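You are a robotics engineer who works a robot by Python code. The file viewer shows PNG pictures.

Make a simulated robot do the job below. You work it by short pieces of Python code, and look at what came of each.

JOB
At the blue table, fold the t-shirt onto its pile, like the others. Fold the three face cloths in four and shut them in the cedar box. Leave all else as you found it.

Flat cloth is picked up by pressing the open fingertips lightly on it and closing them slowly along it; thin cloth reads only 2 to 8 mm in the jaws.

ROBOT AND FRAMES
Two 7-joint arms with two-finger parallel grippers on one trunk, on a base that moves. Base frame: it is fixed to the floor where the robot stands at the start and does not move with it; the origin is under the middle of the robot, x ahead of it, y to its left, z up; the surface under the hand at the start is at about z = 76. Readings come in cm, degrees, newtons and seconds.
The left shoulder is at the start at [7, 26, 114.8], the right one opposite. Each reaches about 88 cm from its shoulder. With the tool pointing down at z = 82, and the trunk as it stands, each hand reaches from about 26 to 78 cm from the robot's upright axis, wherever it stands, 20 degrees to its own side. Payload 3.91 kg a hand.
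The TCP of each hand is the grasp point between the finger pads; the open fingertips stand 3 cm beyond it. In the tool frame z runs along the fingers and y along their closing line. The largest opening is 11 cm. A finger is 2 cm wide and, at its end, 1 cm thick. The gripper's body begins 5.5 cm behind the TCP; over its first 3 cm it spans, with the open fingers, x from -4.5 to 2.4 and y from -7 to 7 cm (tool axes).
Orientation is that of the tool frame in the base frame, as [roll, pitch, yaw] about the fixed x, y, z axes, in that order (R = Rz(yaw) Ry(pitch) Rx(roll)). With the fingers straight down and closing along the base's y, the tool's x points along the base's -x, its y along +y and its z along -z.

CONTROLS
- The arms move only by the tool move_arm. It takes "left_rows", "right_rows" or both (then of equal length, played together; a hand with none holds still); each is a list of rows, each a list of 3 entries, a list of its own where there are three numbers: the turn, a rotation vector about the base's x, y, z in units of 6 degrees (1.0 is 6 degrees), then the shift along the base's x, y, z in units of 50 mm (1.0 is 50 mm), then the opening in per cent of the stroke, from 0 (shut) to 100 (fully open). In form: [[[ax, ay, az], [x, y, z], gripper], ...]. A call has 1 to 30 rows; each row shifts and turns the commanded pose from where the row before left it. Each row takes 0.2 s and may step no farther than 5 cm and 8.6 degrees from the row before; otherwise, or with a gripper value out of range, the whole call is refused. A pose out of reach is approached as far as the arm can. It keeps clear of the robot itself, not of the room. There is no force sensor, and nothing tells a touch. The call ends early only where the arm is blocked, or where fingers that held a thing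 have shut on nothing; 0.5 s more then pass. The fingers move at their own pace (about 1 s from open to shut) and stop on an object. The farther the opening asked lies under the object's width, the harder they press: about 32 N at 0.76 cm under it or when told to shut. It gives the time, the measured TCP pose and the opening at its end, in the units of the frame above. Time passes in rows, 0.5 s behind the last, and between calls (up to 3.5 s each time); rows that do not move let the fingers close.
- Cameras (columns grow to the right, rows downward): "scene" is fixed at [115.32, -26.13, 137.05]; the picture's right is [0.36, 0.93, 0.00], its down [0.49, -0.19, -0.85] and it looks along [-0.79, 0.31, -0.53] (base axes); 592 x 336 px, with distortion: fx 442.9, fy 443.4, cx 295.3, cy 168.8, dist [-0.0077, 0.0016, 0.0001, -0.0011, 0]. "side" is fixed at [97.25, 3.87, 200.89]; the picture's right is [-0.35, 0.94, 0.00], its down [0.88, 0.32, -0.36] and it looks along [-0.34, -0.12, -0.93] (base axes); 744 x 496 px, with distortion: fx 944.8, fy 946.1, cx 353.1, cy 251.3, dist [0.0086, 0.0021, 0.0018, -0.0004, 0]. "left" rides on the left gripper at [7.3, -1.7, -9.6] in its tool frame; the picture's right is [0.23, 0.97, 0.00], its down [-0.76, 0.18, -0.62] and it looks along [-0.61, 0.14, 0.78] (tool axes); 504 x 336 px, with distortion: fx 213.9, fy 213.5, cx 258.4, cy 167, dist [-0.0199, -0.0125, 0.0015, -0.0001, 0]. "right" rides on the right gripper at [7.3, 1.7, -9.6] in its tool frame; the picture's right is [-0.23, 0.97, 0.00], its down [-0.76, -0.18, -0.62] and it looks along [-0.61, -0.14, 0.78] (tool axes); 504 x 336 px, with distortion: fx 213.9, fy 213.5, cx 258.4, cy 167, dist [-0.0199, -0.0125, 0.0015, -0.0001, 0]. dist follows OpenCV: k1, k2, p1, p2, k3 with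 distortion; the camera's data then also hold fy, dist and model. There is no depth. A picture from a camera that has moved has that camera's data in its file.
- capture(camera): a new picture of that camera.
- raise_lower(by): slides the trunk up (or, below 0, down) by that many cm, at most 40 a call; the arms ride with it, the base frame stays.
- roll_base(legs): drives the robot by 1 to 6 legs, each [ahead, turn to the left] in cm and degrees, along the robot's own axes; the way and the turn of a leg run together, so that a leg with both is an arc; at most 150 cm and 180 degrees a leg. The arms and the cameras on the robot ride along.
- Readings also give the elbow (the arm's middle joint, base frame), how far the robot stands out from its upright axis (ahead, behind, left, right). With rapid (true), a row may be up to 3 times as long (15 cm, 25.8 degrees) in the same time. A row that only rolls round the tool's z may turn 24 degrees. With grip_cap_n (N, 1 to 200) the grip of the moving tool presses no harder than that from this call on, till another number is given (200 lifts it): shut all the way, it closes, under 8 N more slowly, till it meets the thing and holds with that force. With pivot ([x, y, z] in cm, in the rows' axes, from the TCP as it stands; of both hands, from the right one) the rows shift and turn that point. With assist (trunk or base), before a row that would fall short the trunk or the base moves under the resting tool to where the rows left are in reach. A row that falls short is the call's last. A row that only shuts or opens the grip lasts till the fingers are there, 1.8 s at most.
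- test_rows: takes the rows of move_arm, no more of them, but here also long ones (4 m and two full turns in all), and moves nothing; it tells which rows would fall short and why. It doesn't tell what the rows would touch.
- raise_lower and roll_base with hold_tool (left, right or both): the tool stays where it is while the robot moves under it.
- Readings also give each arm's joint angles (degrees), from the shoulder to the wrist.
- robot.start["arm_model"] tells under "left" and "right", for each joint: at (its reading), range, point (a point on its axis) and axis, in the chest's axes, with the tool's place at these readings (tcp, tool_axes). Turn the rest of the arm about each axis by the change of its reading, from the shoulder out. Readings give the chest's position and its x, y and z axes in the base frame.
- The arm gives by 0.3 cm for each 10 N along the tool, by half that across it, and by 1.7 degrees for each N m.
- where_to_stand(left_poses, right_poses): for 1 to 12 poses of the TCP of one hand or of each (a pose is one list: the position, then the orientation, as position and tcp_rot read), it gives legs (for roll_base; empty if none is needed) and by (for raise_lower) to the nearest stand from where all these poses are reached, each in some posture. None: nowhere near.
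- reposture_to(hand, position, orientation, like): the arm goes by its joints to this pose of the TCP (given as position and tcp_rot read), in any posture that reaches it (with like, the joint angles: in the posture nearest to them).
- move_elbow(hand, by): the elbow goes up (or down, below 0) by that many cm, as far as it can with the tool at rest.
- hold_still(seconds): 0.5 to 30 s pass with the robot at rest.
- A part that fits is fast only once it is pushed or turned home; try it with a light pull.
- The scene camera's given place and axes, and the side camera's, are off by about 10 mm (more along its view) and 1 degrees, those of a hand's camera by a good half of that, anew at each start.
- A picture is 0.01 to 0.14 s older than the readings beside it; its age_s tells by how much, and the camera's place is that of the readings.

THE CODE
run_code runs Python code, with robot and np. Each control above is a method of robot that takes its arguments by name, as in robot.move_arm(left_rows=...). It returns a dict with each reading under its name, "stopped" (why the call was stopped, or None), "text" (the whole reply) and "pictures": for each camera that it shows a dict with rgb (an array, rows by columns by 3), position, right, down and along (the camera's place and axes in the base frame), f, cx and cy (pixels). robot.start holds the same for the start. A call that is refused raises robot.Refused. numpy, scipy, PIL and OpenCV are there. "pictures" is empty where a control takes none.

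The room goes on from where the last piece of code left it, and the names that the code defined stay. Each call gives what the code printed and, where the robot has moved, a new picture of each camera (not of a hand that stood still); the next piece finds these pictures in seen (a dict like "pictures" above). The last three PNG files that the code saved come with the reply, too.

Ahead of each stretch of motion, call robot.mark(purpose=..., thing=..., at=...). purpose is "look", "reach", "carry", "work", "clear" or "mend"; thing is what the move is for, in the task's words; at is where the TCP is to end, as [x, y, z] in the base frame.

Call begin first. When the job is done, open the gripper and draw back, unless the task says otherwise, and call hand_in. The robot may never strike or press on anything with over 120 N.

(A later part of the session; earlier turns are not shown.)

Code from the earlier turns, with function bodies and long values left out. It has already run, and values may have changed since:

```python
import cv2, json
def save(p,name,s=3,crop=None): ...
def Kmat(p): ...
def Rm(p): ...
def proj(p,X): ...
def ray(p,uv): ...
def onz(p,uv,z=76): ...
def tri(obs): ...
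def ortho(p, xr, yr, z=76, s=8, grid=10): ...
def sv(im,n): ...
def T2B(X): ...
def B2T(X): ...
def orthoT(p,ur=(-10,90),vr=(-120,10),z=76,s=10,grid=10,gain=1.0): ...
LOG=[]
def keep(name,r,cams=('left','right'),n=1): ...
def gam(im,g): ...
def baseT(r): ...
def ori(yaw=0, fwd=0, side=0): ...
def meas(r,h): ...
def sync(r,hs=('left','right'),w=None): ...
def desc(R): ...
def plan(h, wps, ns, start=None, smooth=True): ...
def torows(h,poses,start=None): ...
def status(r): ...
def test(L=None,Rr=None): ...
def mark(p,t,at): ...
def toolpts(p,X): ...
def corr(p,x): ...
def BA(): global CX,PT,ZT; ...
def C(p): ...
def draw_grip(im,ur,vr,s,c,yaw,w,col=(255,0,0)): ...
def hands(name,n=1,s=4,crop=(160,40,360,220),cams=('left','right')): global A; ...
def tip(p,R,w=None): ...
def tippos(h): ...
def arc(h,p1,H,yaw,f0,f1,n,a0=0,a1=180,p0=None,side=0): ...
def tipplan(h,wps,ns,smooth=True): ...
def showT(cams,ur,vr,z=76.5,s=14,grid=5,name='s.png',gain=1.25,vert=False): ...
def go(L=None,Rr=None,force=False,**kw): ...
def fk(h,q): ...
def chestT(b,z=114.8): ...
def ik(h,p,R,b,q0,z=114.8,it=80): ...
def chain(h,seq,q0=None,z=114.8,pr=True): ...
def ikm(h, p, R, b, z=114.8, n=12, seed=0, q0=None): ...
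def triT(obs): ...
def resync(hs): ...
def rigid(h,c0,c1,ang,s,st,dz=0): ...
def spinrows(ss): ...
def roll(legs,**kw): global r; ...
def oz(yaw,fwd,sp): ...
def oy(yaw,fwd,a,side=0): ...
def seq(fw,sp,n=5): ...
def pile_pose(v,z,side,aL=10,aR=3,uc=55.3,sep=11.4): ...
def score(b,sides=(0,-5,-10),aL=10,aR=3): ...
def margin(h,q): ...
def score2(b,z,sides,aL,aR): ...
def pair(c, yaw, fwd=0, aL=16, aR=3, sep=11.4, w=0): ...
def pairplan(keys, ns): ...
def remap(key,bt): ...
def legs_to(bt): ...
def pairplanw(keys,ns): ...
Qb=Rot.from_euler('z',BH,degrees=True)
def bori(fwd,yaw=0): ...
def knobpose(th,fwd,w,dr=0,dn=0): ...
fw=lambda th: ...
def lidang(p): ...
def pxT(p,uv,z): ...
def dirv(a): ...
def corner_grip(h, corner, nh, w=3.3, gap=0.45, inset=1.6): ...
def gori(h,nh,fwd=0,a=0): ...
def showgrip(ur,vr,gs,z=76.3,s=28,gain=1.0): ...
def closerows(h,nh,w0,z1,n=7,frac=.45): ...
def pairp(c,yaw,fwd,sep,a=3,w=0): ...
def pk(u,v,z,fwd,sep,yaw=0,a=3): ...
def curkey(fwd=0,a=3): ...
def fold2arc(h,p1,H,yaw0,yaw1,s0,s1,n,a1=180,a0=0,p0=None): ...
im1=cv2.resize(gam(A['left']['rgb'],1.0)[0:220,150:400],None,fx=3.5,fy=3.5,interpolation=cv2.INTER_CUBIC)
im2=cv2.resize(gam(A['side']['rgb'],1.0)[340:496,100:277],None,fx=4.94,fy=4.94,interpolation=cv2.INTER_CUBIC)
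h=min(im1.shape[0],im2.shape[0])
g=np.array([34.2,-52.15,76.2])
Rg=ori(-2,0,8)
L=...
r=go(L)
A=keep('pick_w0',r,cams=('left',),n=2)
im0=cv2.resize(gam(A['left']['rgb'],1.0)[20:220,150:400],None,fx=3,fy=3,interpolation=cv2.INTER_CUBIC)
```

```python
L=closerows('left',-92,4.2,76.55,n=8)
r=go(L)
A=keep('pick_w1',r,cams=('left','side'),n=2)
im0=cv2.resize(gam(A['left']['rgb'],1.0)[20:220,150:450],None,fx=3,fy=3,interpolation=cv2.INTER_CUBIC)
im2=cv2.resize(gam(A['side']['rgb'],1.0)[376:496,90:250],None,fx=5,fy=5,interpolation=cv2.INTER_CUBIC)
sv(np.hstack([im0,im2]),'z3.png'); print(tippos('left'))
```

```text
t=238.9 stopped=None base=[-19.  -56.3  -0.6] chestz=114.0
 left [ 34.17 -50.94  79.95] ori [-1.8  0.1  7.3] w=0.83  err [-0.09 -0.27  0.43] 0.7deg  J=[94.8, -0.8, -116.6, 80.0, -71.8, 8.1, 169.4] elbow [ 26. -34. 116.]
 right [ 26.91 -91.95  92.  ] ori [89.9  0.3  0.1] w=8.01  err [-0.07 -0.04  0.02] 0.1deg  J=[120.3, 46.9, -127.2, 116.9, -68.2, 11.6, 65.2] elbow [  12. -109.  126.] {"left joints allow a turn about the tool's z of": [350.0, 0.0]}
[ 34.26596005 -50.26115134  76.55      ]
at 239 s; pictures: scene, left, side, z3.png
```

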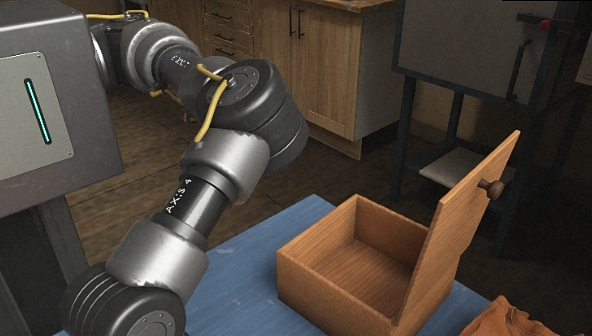

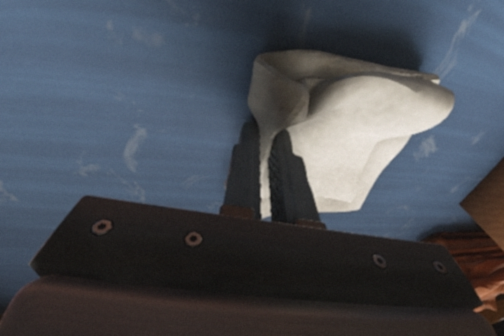

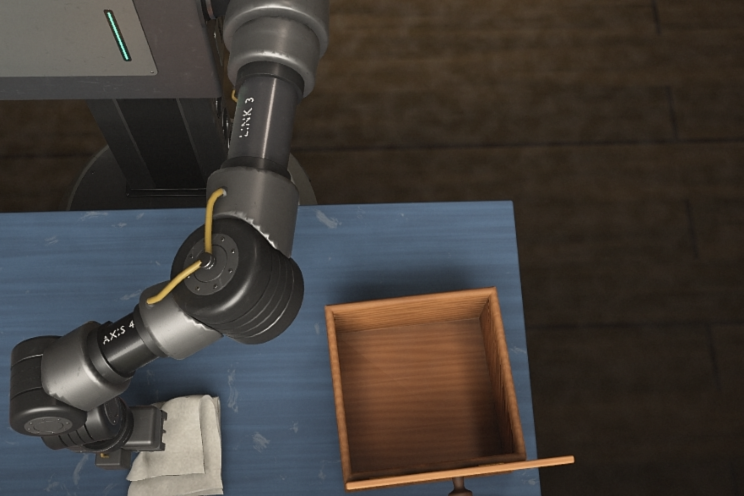

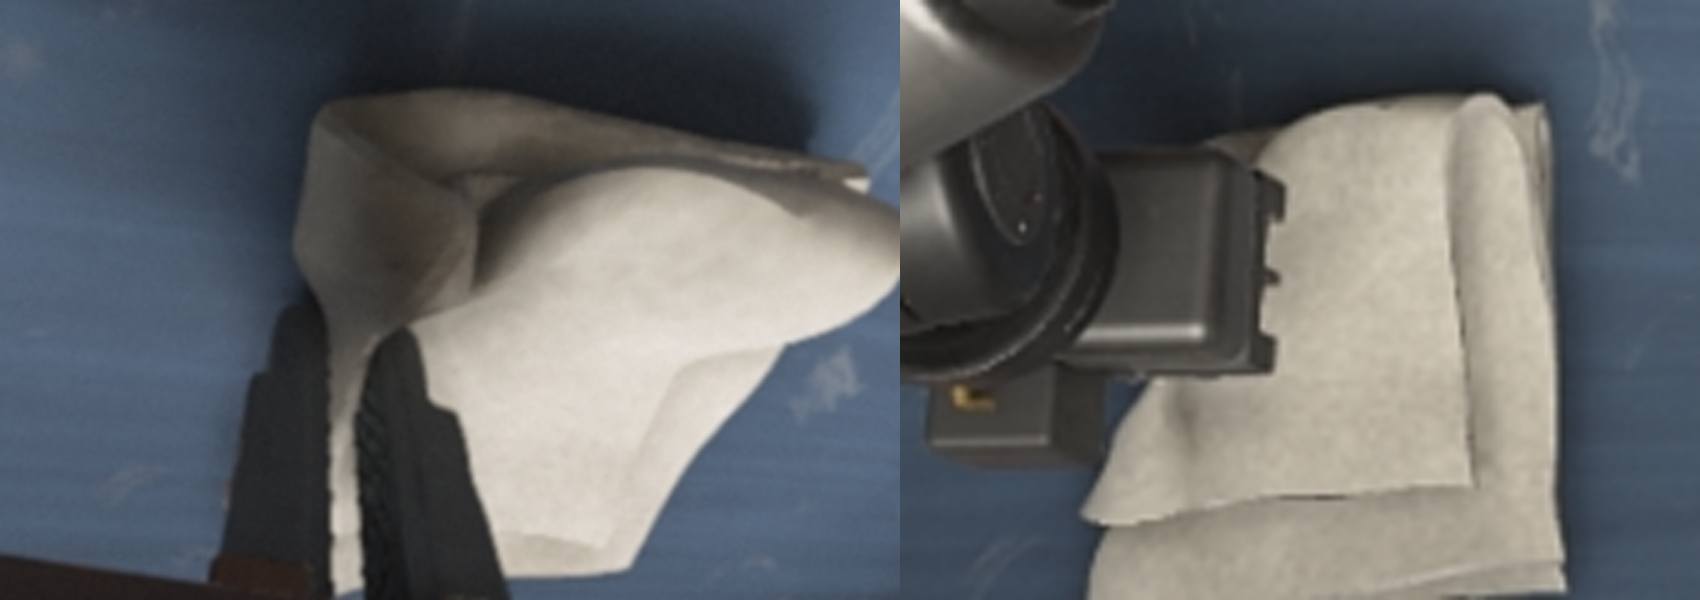

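```python
BC=np.array([28.9,-14.7,0.])
def bx(a,b,z): 
    p=BC+Qb.apply([a,b,0]); p[2]=z; return p
mark('carry','white face cloth',tip(bx(-.7,-1.8,79.5),ori(4,0,4))[0])
L=tipplan('left',[((34.2,-48.3,81.5),ori(-2,0,6),0),((33.8,-43.5,91),ori(-2,0,3),0),((31.5,-33,100),ori(0,0,3),0),(bx(-.7,-5,101),ori(3,0,6),0),(bx(-.7,2.0,96),ori(4,0,12),0)],[3,4,5,4,4])
r=go(L)
A=keep('carry_w',r,cams=('left','side','scene'),n=2)
im0=cv2.resize(gam(A['left']['rgb'],1.2)[0:240,100:420],None,fx=2.5,fy=2.5,interpolation=cv2.INTER_CUBIC)
im2=cv2.resize(gam(A['scene']['rgb'],1.3)[136:336,260:520],None,fx=3,fy=3,interpolation=cv2.INTER_CUBIC)
sv(np.hstack([im0,im2]),'z4.png'); print(tippos('left'))
```

```text
t=243.5 stopped=None base=[-19.  -56.3  -0.6] chestz=114.0
 left [ 27.98 -13.38  98.89] ori [ 4.1 -0.1 11.7] w=0.79  err [-0.04  0.02 -0.04] 0.3deg  J=[134.6, 45.7, -138.4, 111.8, -77.0, 16.0, 149.1] elbow [ 10.  -5. 132.]
 right [ 26.96 -91.88  92.01] ori [89.9  0.3  0.1] w=8.01  err [-0.02  0.04  0.03] 0.1deg  J=[120.3, 46.9, -127.2, 116.9, -68.2, 11.6, 65.2] elbow [  12. -109.  126.] {"left joints allow a turn about the tool's z of": [320.0, -20.0]}
[ 28.01825154 -12.77321001  96.        ]
at 244 s; pictures: scene, left, side, z4.png
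```

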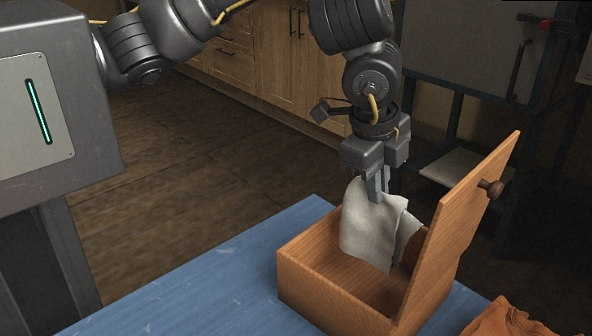

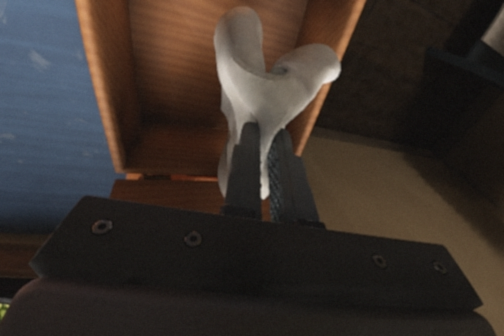

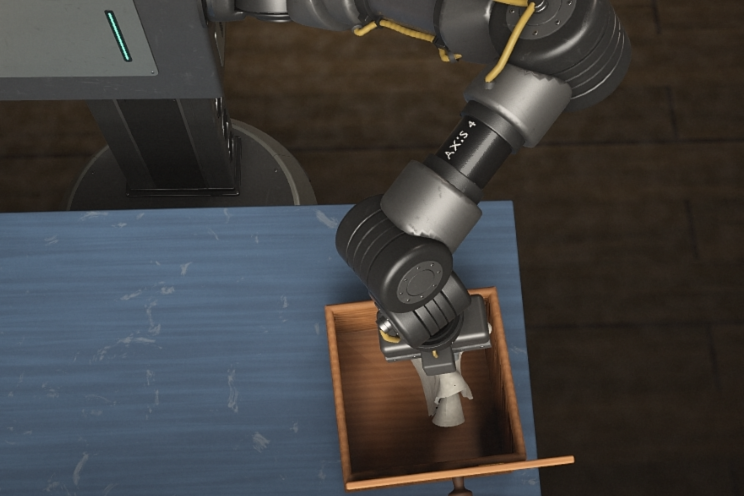

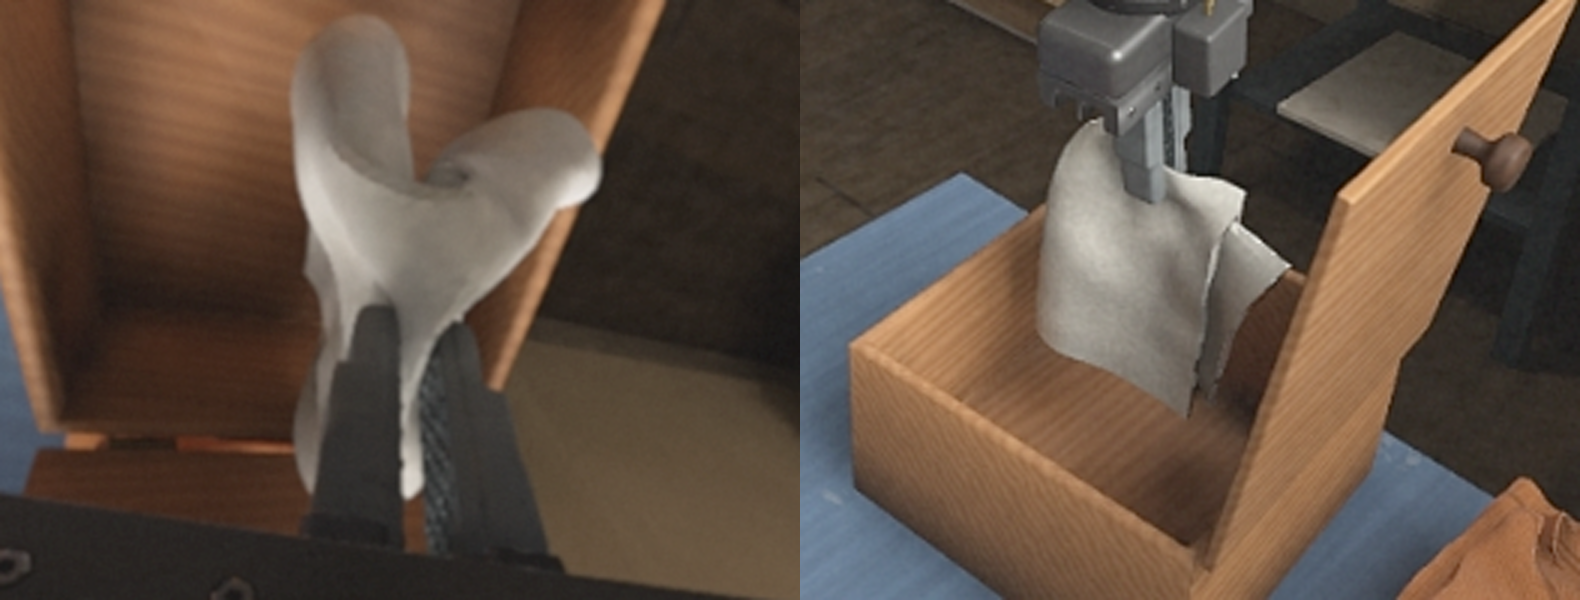

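```python
def tobox(p): q=Qb.inv().apply(np.array(p)-BC); q[2]=p[2]; return np.round(q,1)
for nm,obs in dict(nearB=[(A['scene'],(342,248)),(A['left'],(240,12))],farB=[(A['scene'],(389.3,274.3)),(A['side'],(430,416))],farTop=[(A['scene'],(423,225)),(A['side'],(463,421))]).items():
    q=triT(obs); print(nm,q, tobox(q[0] if isinstance(q,tuple) else q))
im2=cv2.resize(gam(A['side']['rgb'],1.2)[300:450,380:520],None,fx=6,fy=6,interpolation=cv2.INTER_CUBIC); sv(im2,'z5.png')
```

```text
nearB (array([ 22.4, -13.9,  82.3]), [array([ 0.1, -0. ]), array([-0.1, -0.2])]) [-6.4  1.4 82.3]
farB (array([ 32.6, -13.5,  83.1]), [array([-0.3, -0.1]), array([0.2, 0.4])]) [ 3.8  0.9 83.1]
farTop (array([ 35.3, -10.7,  93.7]), [array([-0.7, -0.3]), array([0.4, 0.9])]) [ 6.7  3.4 93.7]
at 244 s; pictures: z5.png
```

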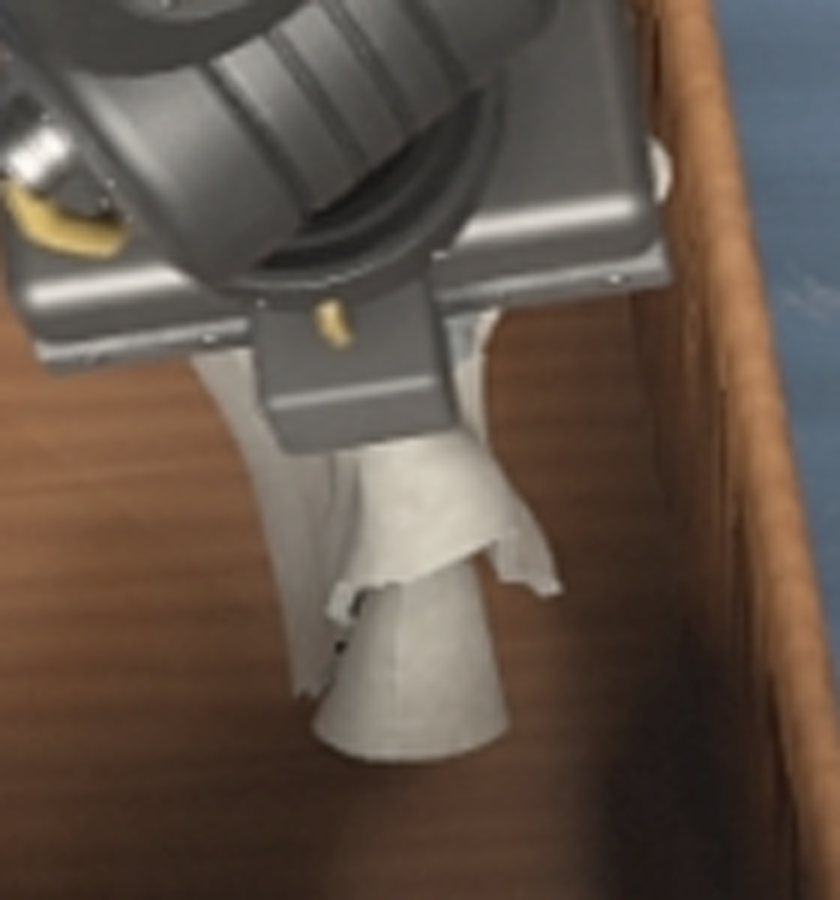

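```python
L=tipplan('left',[(bx(-.3,3.0,93),ori(4,0,13),0),(bx(-.1,5.9,90.3),ori(4,0,16),0),(bx(0,3.2,88.6),ori(4,0,16),0),(bx(0,.3,85.8),ori(4,0,12),0),(bx(0,-1.6,83),ori(4,0,6),0)],[2,3,3,3,3])
r=go(L)
def boxview(name,cams=('side','left'),z=77.3,n=3):
    global A
    A=keep(name,r,cams=('left','side','scene'),n=n)
    ims=[orthoT(C(A[c]),(15,43),(-29,-1),z=z,s=26,grid=2,gain=1.5) for c in cams]
    sv(np.hstack(ims),'b1.png')
    im0=cv2.resize(gam(A['left']['rgb'],1.5)[0:240,100:420],None,fx=2.5,fy=2.5,interpolation=cv2.INTER_CUBIC)
    im2=cv2.resize(gam(A['scene']['rgb'],1.5)[176:326,270:470],None,fx=4,fy=4,interpolation=cv2.INTER_CUBIC)
    sv(np.hstack([im0,im2]),'b2.png')
boxview('lay_w1'); print(tippos('left'))
```

```text
t=247.6 stopped=None base=[-19.  -56.3  -0.6] chestz=114.0
 left [ 29.02 -16.63  85.95] ori [ 4.2 -0.   5.8] w=0.77  err [-0.03 -0.02 -0.03] 0.3deg  J=[113.0, 47.9, -131.2, 109.3, -67.8, 3.7, 151.8] elbow [ 14.  -4. 123.]
 right [ 27.01 -91.91  92.  ] ori [89.9  0.2  0.1] w=8.01  err [0.03 0.01 0.02] 0.0deg  J=[120.4, 46.9, -127.2, 117.0, -68.2, 11.6, 65.2] elbow [  12. -109.  126.] {"left joints allow a turn about the tool's z of": [320.0, -20.0]}
[ 29.04779294 -16.29315952  83.        ]
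at 248 s; pictures: scene, left, side, b1.png, b2.png
```

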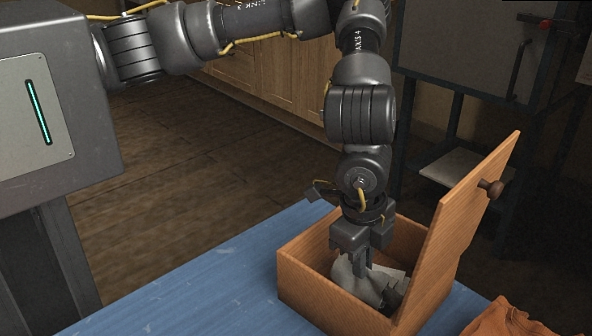

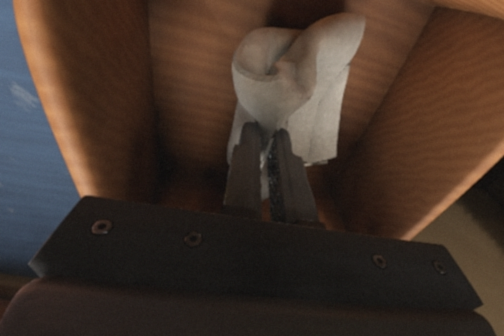

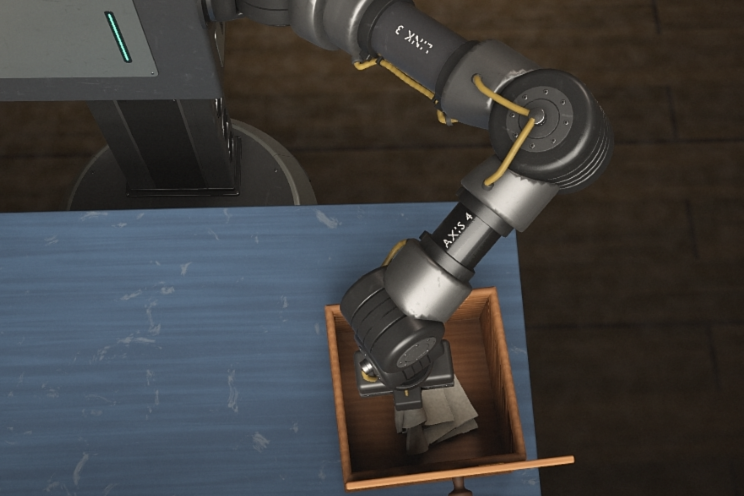

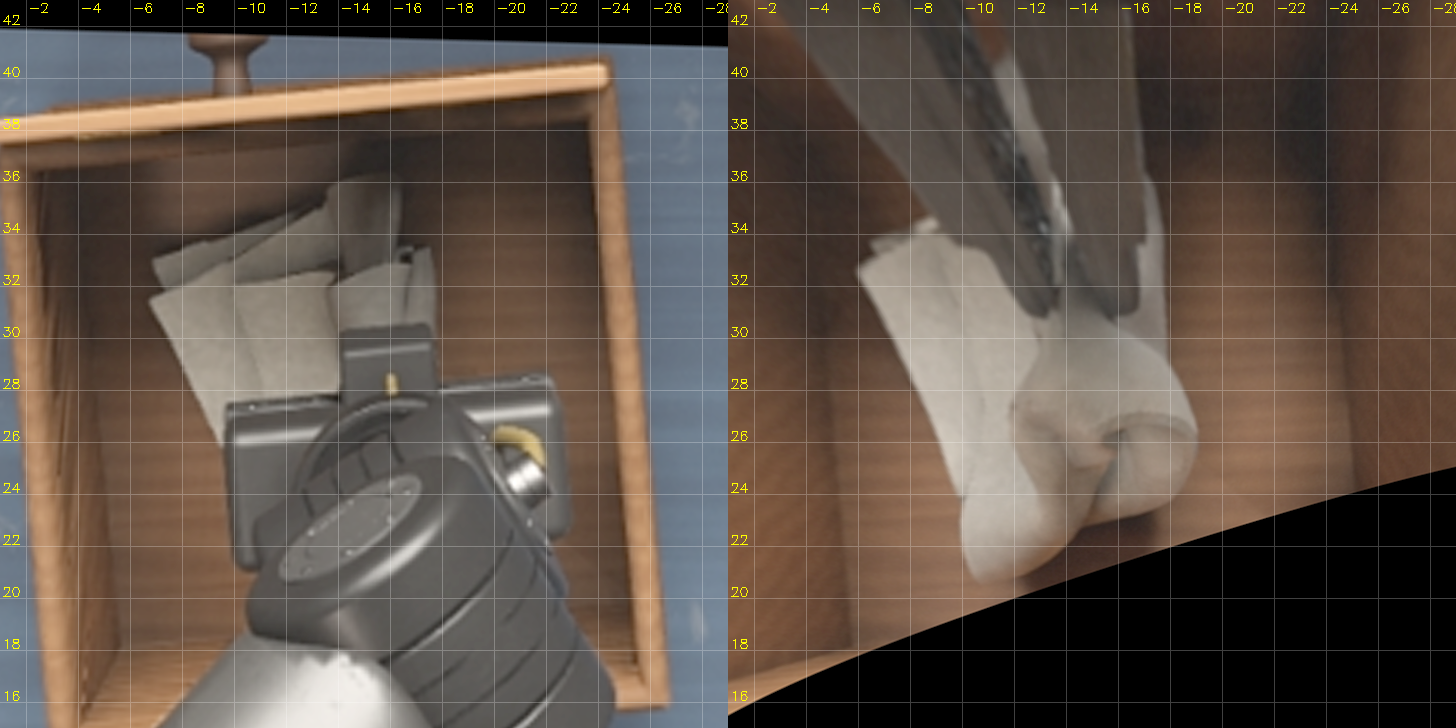

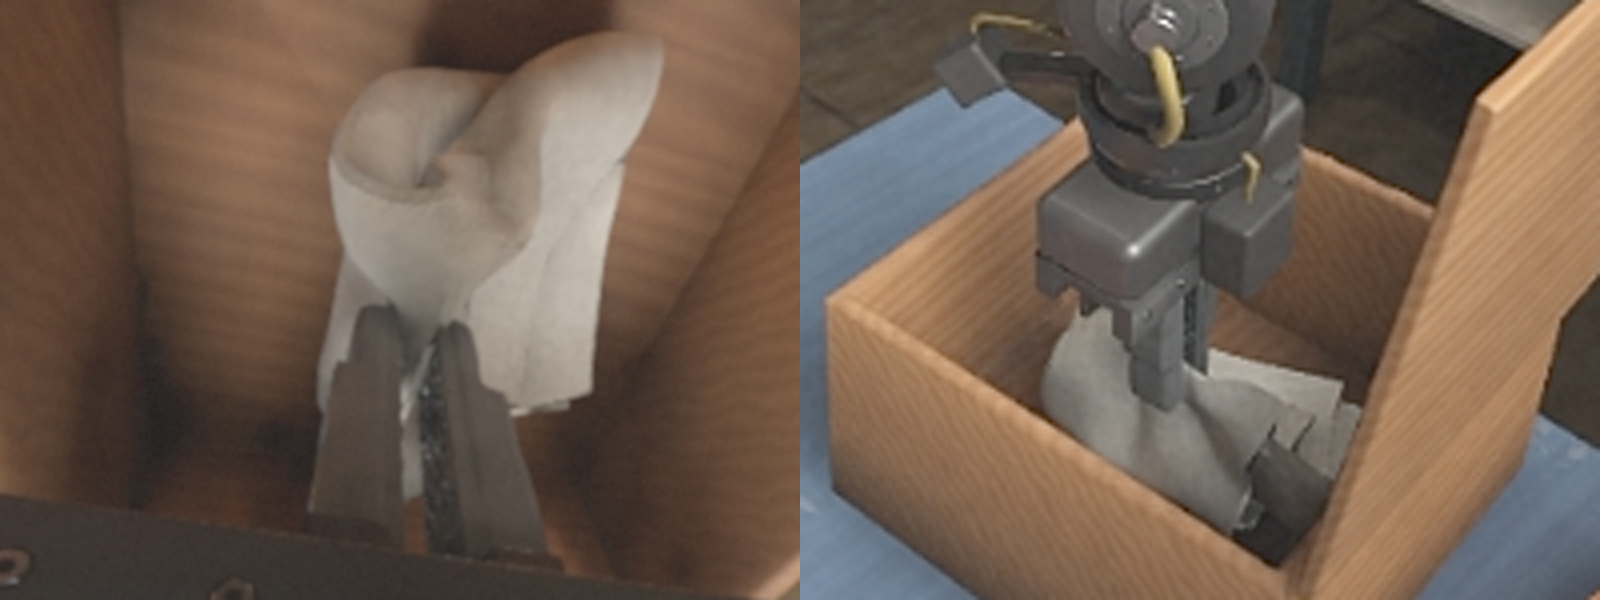

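```python
L=tipplan('left',[((29.6,-17.5,81.3),ori(9,0,4),0),((30.0,-18.0,79.6),ori(13,0,2),0)],[2,2])
r=go(L)
mark('clear','white face cloth',(29.5,-20,98))
L=tipplan('left',[((30.1,-18.4,79.6),ori(13,0,1),1.9),((30.3,-19.2,80.3),ori(13,0,0),3.4),((30.3,-19.8,84),ori(12,0,0),3.6),((28.5,-20.5,92),ori(5,0,0),3.6),((27,-23.5,95),ori(-5,0,0),3.6)],[2,2,2,3,2])
r=go(L)
boxview('lay_w2'); print(tippos('left'))
```

```text
t=248.8 stopped=None base=[-19.  -56.3  -0.6] chestz=113.9
 left [ 30.02 -18.08  82.54] ori [13.  -0.1  1.6] w=0.77  err [ 0.02  0.02 -0.06] 0.4deg  J=[104.0, 49.2, -123.6, 105.0, -67.0, 2.2, 157.3] elbow [ 15.  -4. 119.]
 right [ 27.   -91.88  91.96] ori [89.9  0.2  0.1] w=8.01  err [ 0.02  0.03 -0.02] 0.0deg  J=[120.3, 46.9, -127.2, 116.9, -68.2, 11.6, 65.2] elbow [  12. -109.  126.] {"left joints allow a turn about the tool's z of": [330.0, -10.0]}
t=251.4 stopped=None base=[-19.  -56.3  -0.6] chestz=113.9
 left [ 26.86 -23.55  98.04] ori [-4.6  0.3 -0.1] w=3.67  err [-0.14 -0.05  0.04] 0.5deg  J=[126.6, 46.4, -122.3, 119.1, -74.0, 18.9, 154.4] elbow [ 12.  -5. 129.]
 right [ 26.96 -91.99  91.94] ori [89.9  0.2  0.1] w=8.01  err [-0.02 -0.07 -0.04] 0.0deg  J=[120.4, 46.9, -127.2, 116.9, -68.3, 11.7, 65.2] elbow [  12. -109.  126.] {"left joints allow a turn about the tool's z of": [320.0, -10.0]}
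[ 27.  -23.5  95. ]
at 251 s; pictures: scene, left, side, b1.png, b2.png
```

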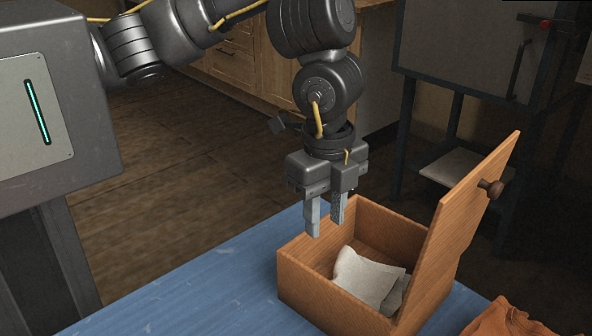

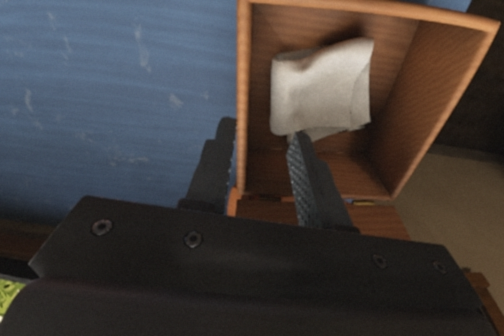

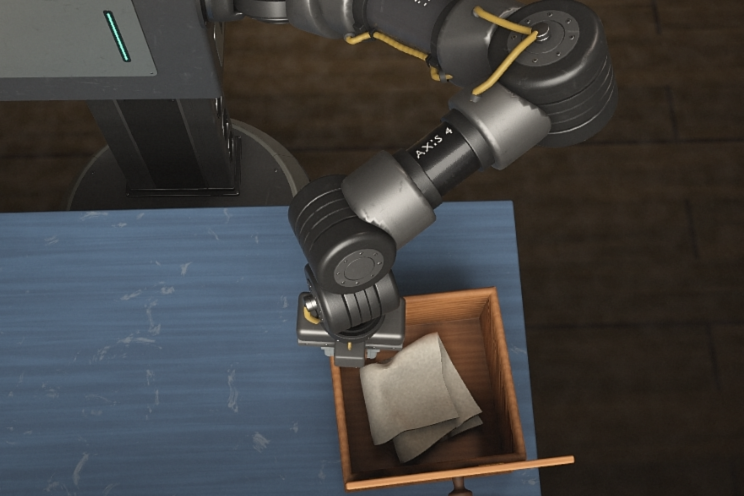

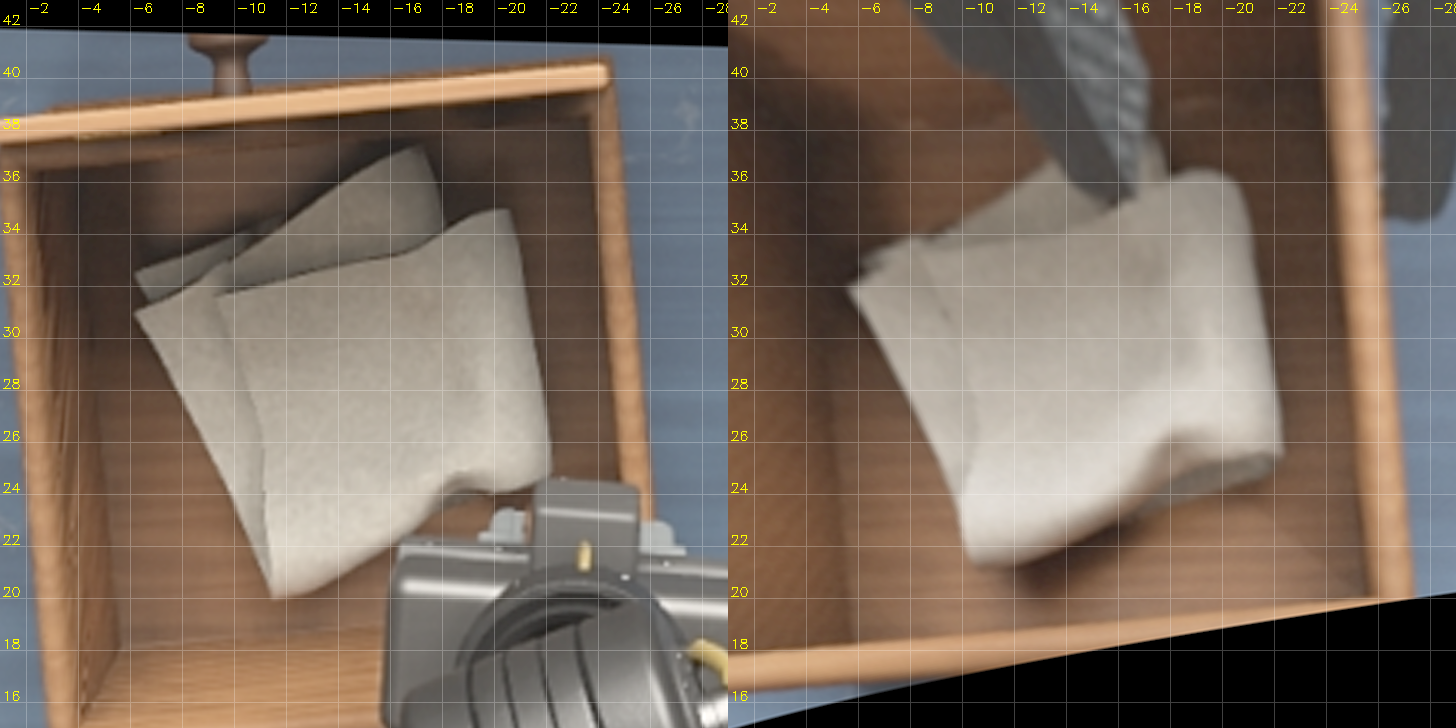

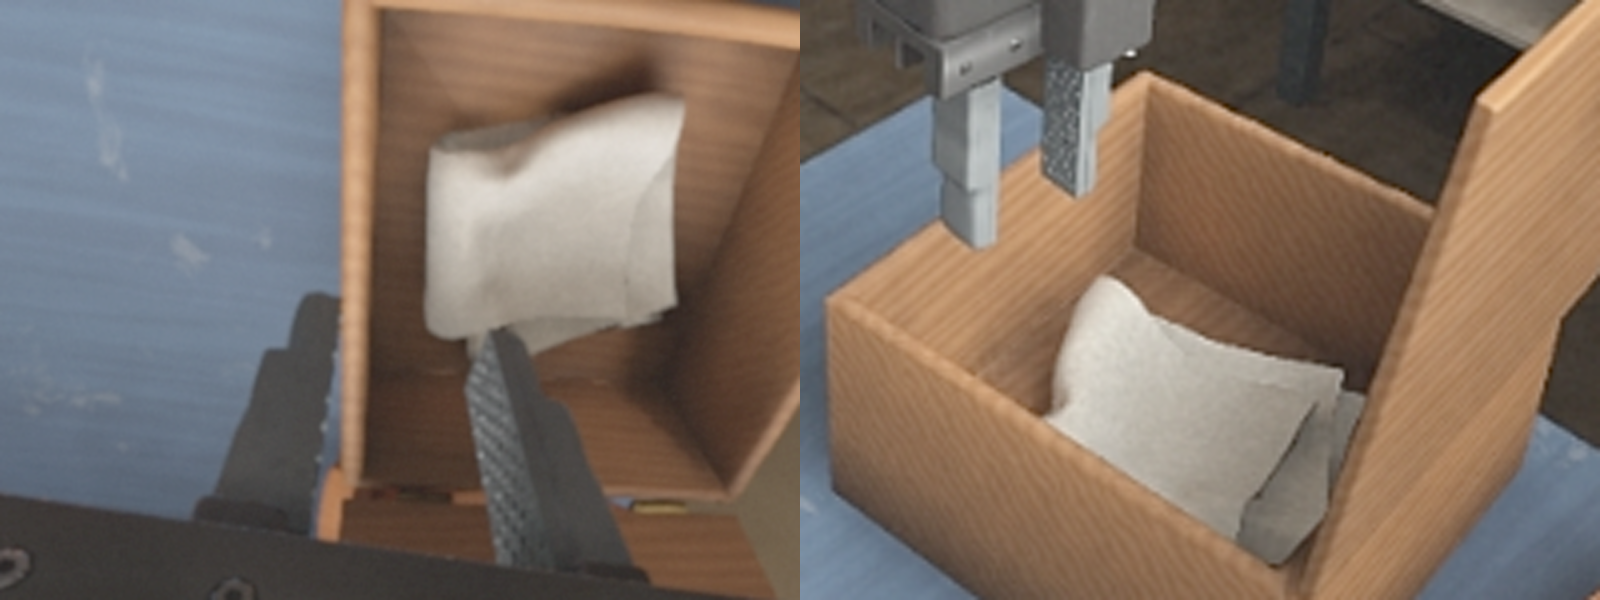

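```python
A=keep('pink0',r,cams=('right',),n=6)
pr=A['right']
im=cv2.resize(gam(pr['rgb'],1.6)[30:230,100:300],None,fx=4.5,fy=4.5,interpolation=cv2.INTER_CUBIC)
o=orthoT(C(pr),(22,52),(-102,-72),z=77,s=30,grid=2,gain=1.6)
sv(np.hstack([im,o[:900]]),'p0.png')
# which earlier pictures show the pink cloth
for i,(n,p) in enumerate(LOG):
    try:
        c=C(p); X=T2B([36,-86,77]); uv=proj(c,X); uv=np.array(uv).ravel()
        d=np.array(X)-np.array(c['position'])
        if d@np.array(c['along'])>0 and 0<uv[0]<p['rgb'].shape[1] and 0<uv[1]<(215 if p['cam'] in('left','right') else 500): print(i,n,p['cam'],np.round(uv),np.round(B2T(c['position'])),round(np.linalg.norm(d)))
    except Exception as e: print(i,n,e); break
```

```text
3 stand1 right [225.  63.] [ 28. -78. 121.] 45
48 strip0 right [ 46. 104.] [ 16. -70. 100.] 34
75 hem_down left [307. 164.] [ -9. -37.  83.] 67
78 hem_down left [307. 164.] [ -9. -37.  83.] 67
80 hem_rel left [310. 154.] [-14. -36.  84.] 71
83 hem_rel left [310. 154.] [-14. -36.  84.] 71
85 edge_in left [310. 166.] [ -9. -38.  81.] 66
87 edge_grip left [309. 165.] [ -9. -38.  82.] 66
89 hang left [271. 182.] [-10. -65. 113.] 62
94 approach right [492.  60.] [ 63. -32. 114.] 70
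98 over_pile right [500.  92.] [ 69. -24. 114.] 79
102 over_pile right [500.  92.] [ 68. -24. 114.] 79
112 stand2 left [40. 56.] [ 28. -54. 106.] 44
113 stand2 right [492.  45.] [ 55. -66. 108.] 42
117 knob_hover right [203. 120.] [  22. -101.  113.] 41
130 box_open right [215.  93.] [  22. -101.  127.] 54
133 white0 left [ 30. 127.] [ 31. -42. 113.] 57
134 white0 right [221. 208.] [  -2. -115.  117.] 62
135 white_hover left [374. 209.] [ 15. -73.  94.] 30
136 white_hover right [ 92. 183.] [  24. -105.   94.] 28
139 white_hang left [273. 152.] [ 37. -55. 117.] 50
140 white_hang right [209.  54.] [ 25. -90. 117.] 41
143 white_hang2 left [231. 202.] [ 33. -36. 117.] 64
155 white_f1done left [16. 70.] [ 27. -64.  98.] 32
156 white_f1done right [211. 129.] [  25. -100.  106.] 34
159 white_p2 right [204. 147.] [  25. -100.  101.] 30
163 pre_fold2 right [204. 147.] [  25. -100.  101.] 30
165 fold2a left [14. 32.] [ 27. -41.  93.] 49
166 fold2a right [205. 147.] [  25. -100.  101.] 30
181 pink0 right [205. 147.] [  25. -100.  101.] 30
at 251 s; pictures: p0.png
```

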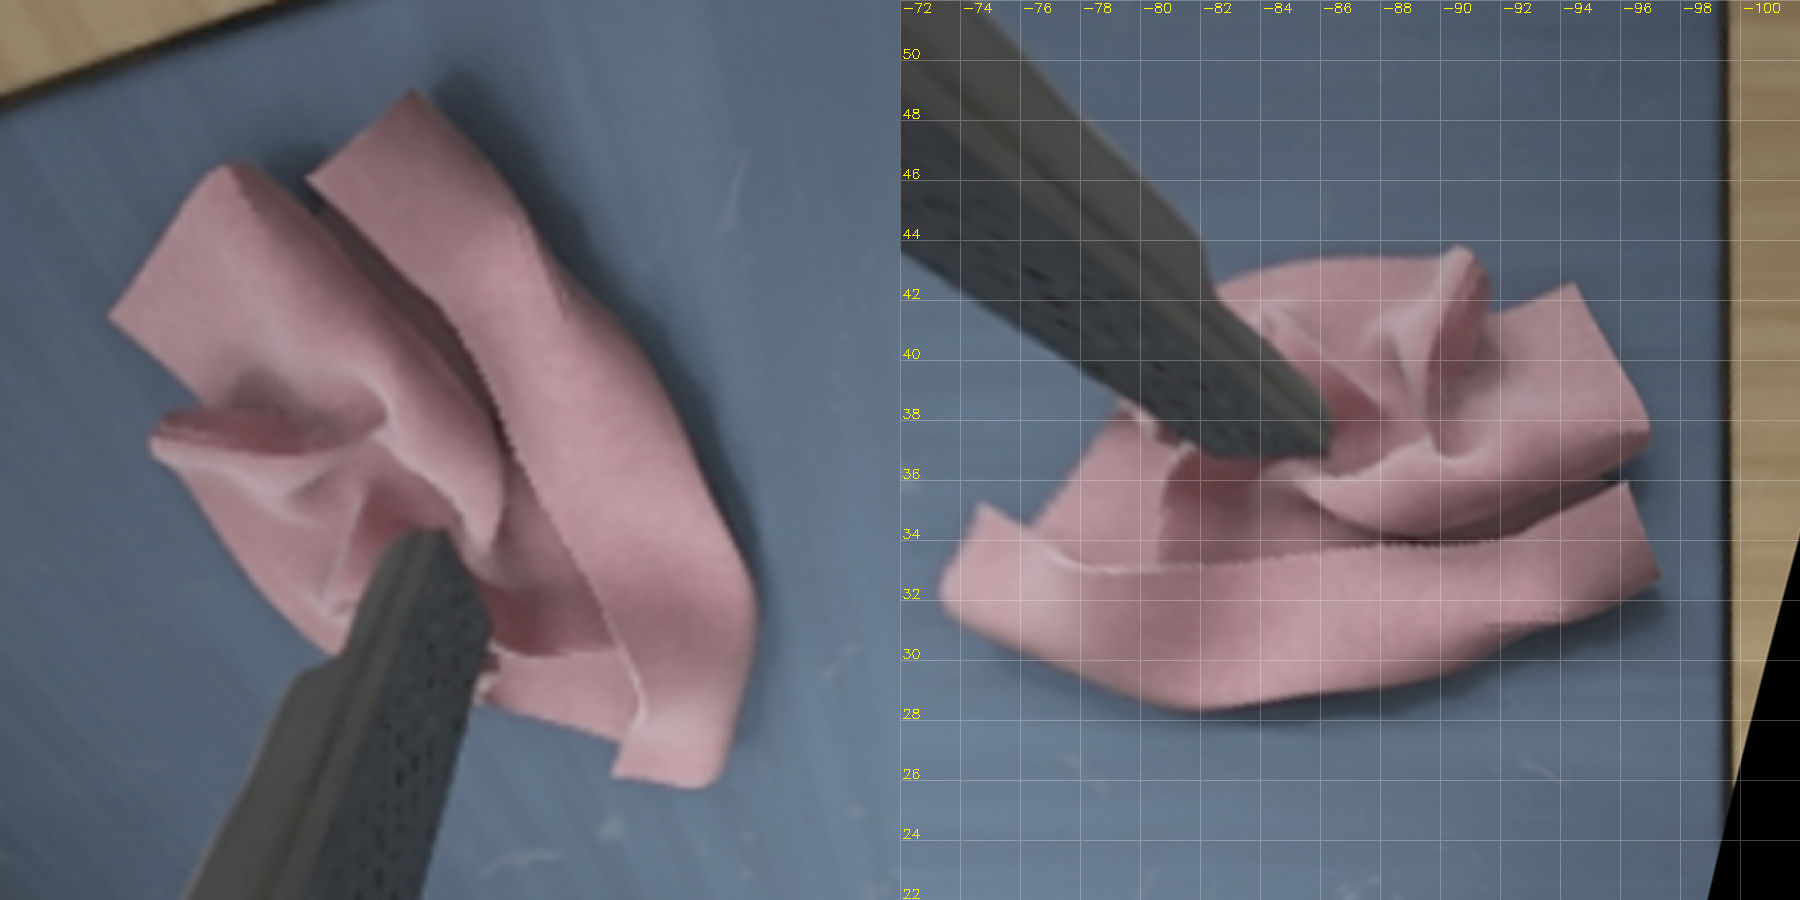

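```python
def cropat(p,X,half,out=600,g=1.4):
    c=C(p); uv=np.array(proj(c,T2B(X))).ravel(); d=np.linalg.norm(np.array(T2B(X))-np.array(c['position']))
    hp=half*c['f']/d*1.0 if 'f' in c else half*214/d
    M=np.array([[out/(2*hp),0,out/2-uv[0]*out/(2*hp)],[0,out/(2*hp),out/2-uv[1]*out/(2*hp)]])
    return cv2.warpAffine(gam(p['rgb'],g),M,(out,out),flags=cv2.INTER_CUBIC),M
ims=[cropat(LOG[i][1],[36,-86,77],17)[0] for i in (3,117,135,136,155,156)]
sv(np.vstack([np.hstack(ims[:3]),np.hstack(ims[3:])]),'p1.png')
```

```text
at 251 s; pictures: p1.png
```

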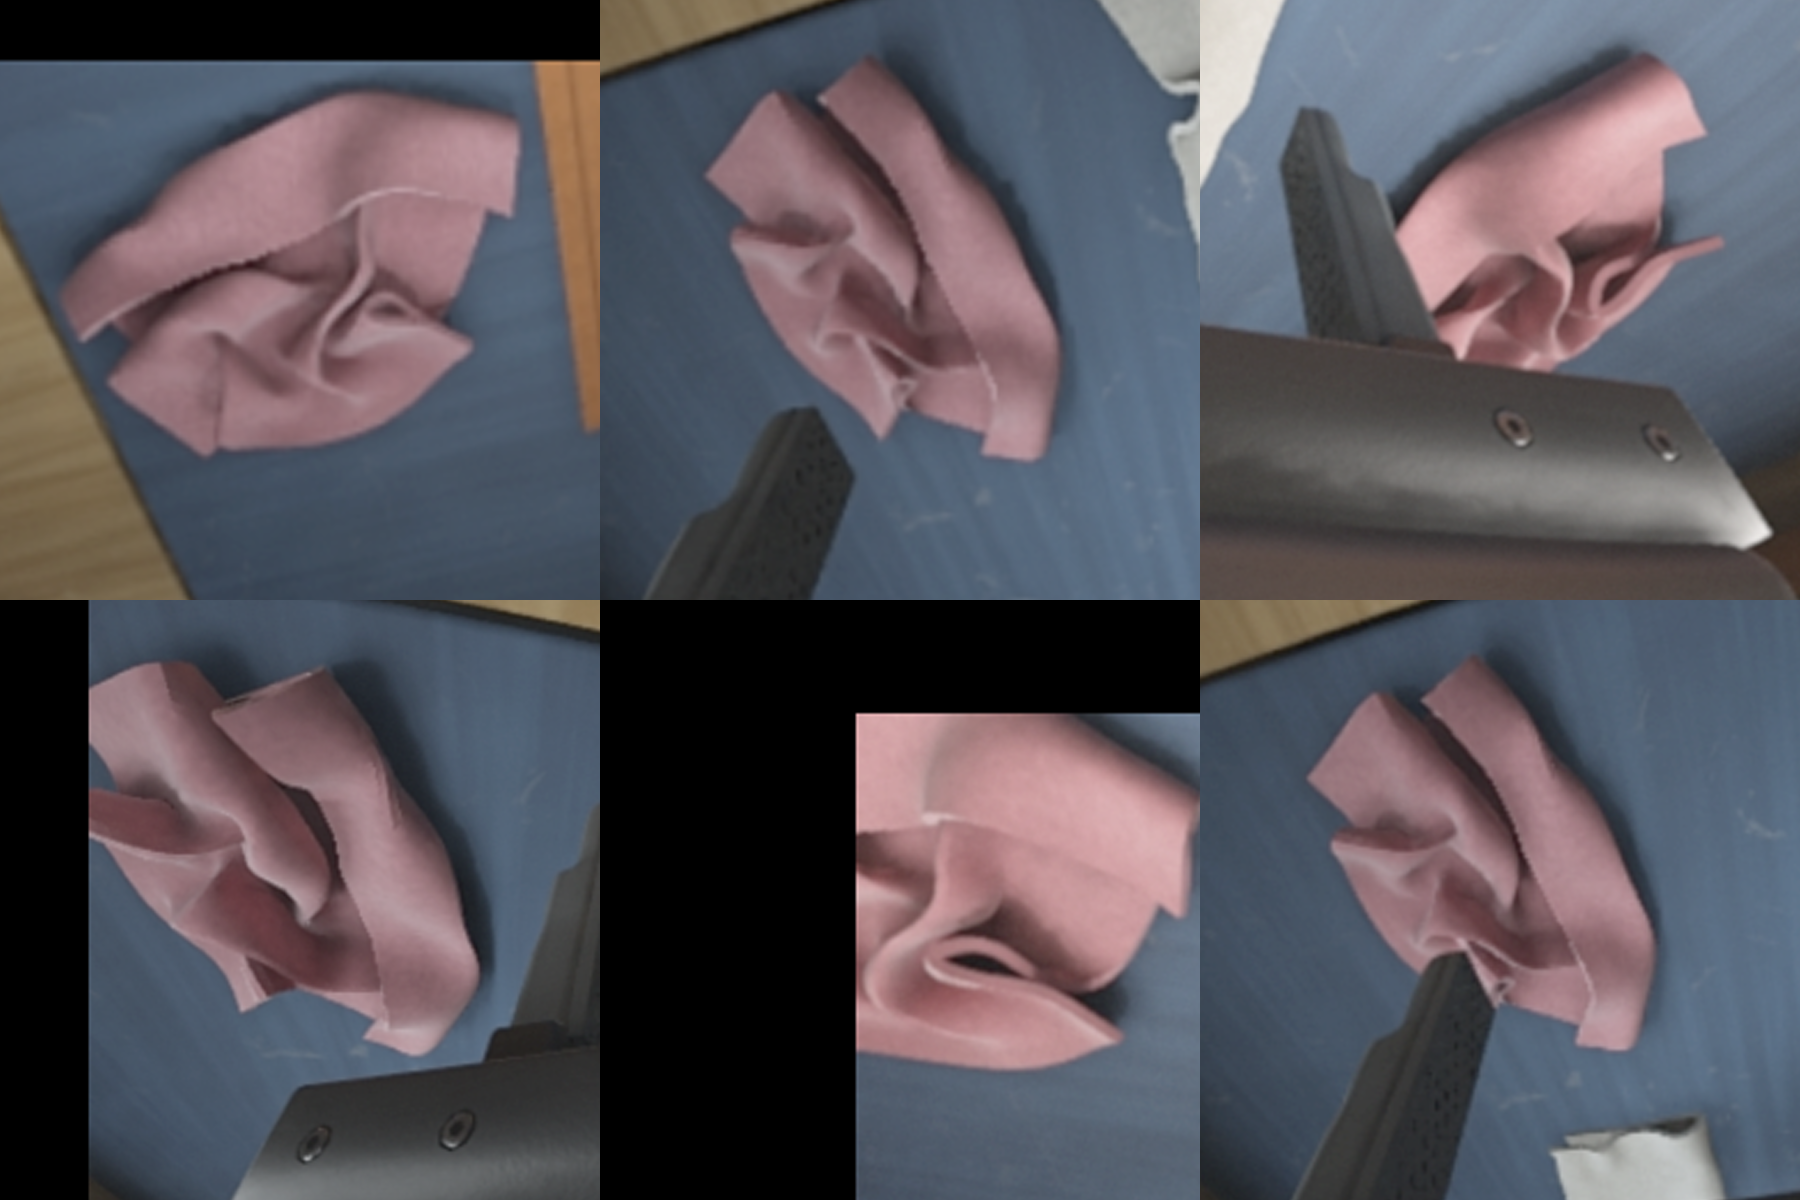

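```python
ids=(3,117,135,136,155,156); Ms=[cropat(LOG[i][1],[36,-86,77],17)[1] for i in ids]
def ob(k,x,y): M=Ms[k]; return (LOG[ids[k]][1],((x-M[0,2])/M[0,0],(y-M[1,2])/M[1,1]))
p0=lambda x,y:(pr,(100+(x+.5)/4.5-.5,30+(y+.5)/4.5-.5))
pts=dict(FL=[ob(0,473,347),ob(1,282,441),ob(2,523,241),ob(3,243,412),ob(4,524,440)],
 FR=[ob(0,207,457),ob(1,106,175),ob(5,107,178),p0(108,317)],
 L=[ob(0,513,215),ob(1,383,453),ob(2,507,134),ob(3,364,440),ob(4,587,317),ob(5,377,444),p0(612,776)],
 R=[ob(0,82,340),ob(1,218,101),ob(3,213,115),ob(5,221,101),p0(306,179)],
 ridgeR=[ob(0,108,382),ob(1,178,91),ob(5,180,93),p0(228,165)],
 pleat=[ob(0,215,450),ob(1,131,238),ob(5,132,245),p0(150,442)])
for k,v in pts.items():
    X,e=triT(v); print(k,X,np.round([np.linalg.norm(x) for x in e],1))
ims=[orthoT(C(LOG[i][1]),(26,48),(-100,-72),z=76.5,s=30,grid=2,gain=1.4) for i in (3,117,155,156)]
sv(np.vstack([np.hstack(ims[:2]),np.hstack(ims[2:])]),'p2.png')
```

```text
FL [ 40.2 -78.   77.9] [0.4 0.7 1.  1.4 0.8]
FR [ 43.  -94.3  76.2] [0.7 0.4 0.4 1. ]
L [ 34.9 -75.   77.3] [1.5 0.9 0.7 1.6 0.8 0.5 1. ]
R [ 34.7 -96.5  79.7] [0.7 0.4 1.2 0.5 0.9]
ridgeR [ 37.2 -97.1  77.7] [0.3 0.6 0.7 0.9]
pleat [ 41.2 -92.1  80.2] [0.4 0.4 0.6 0.4]
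at 251 s; pictures: p2.png
```

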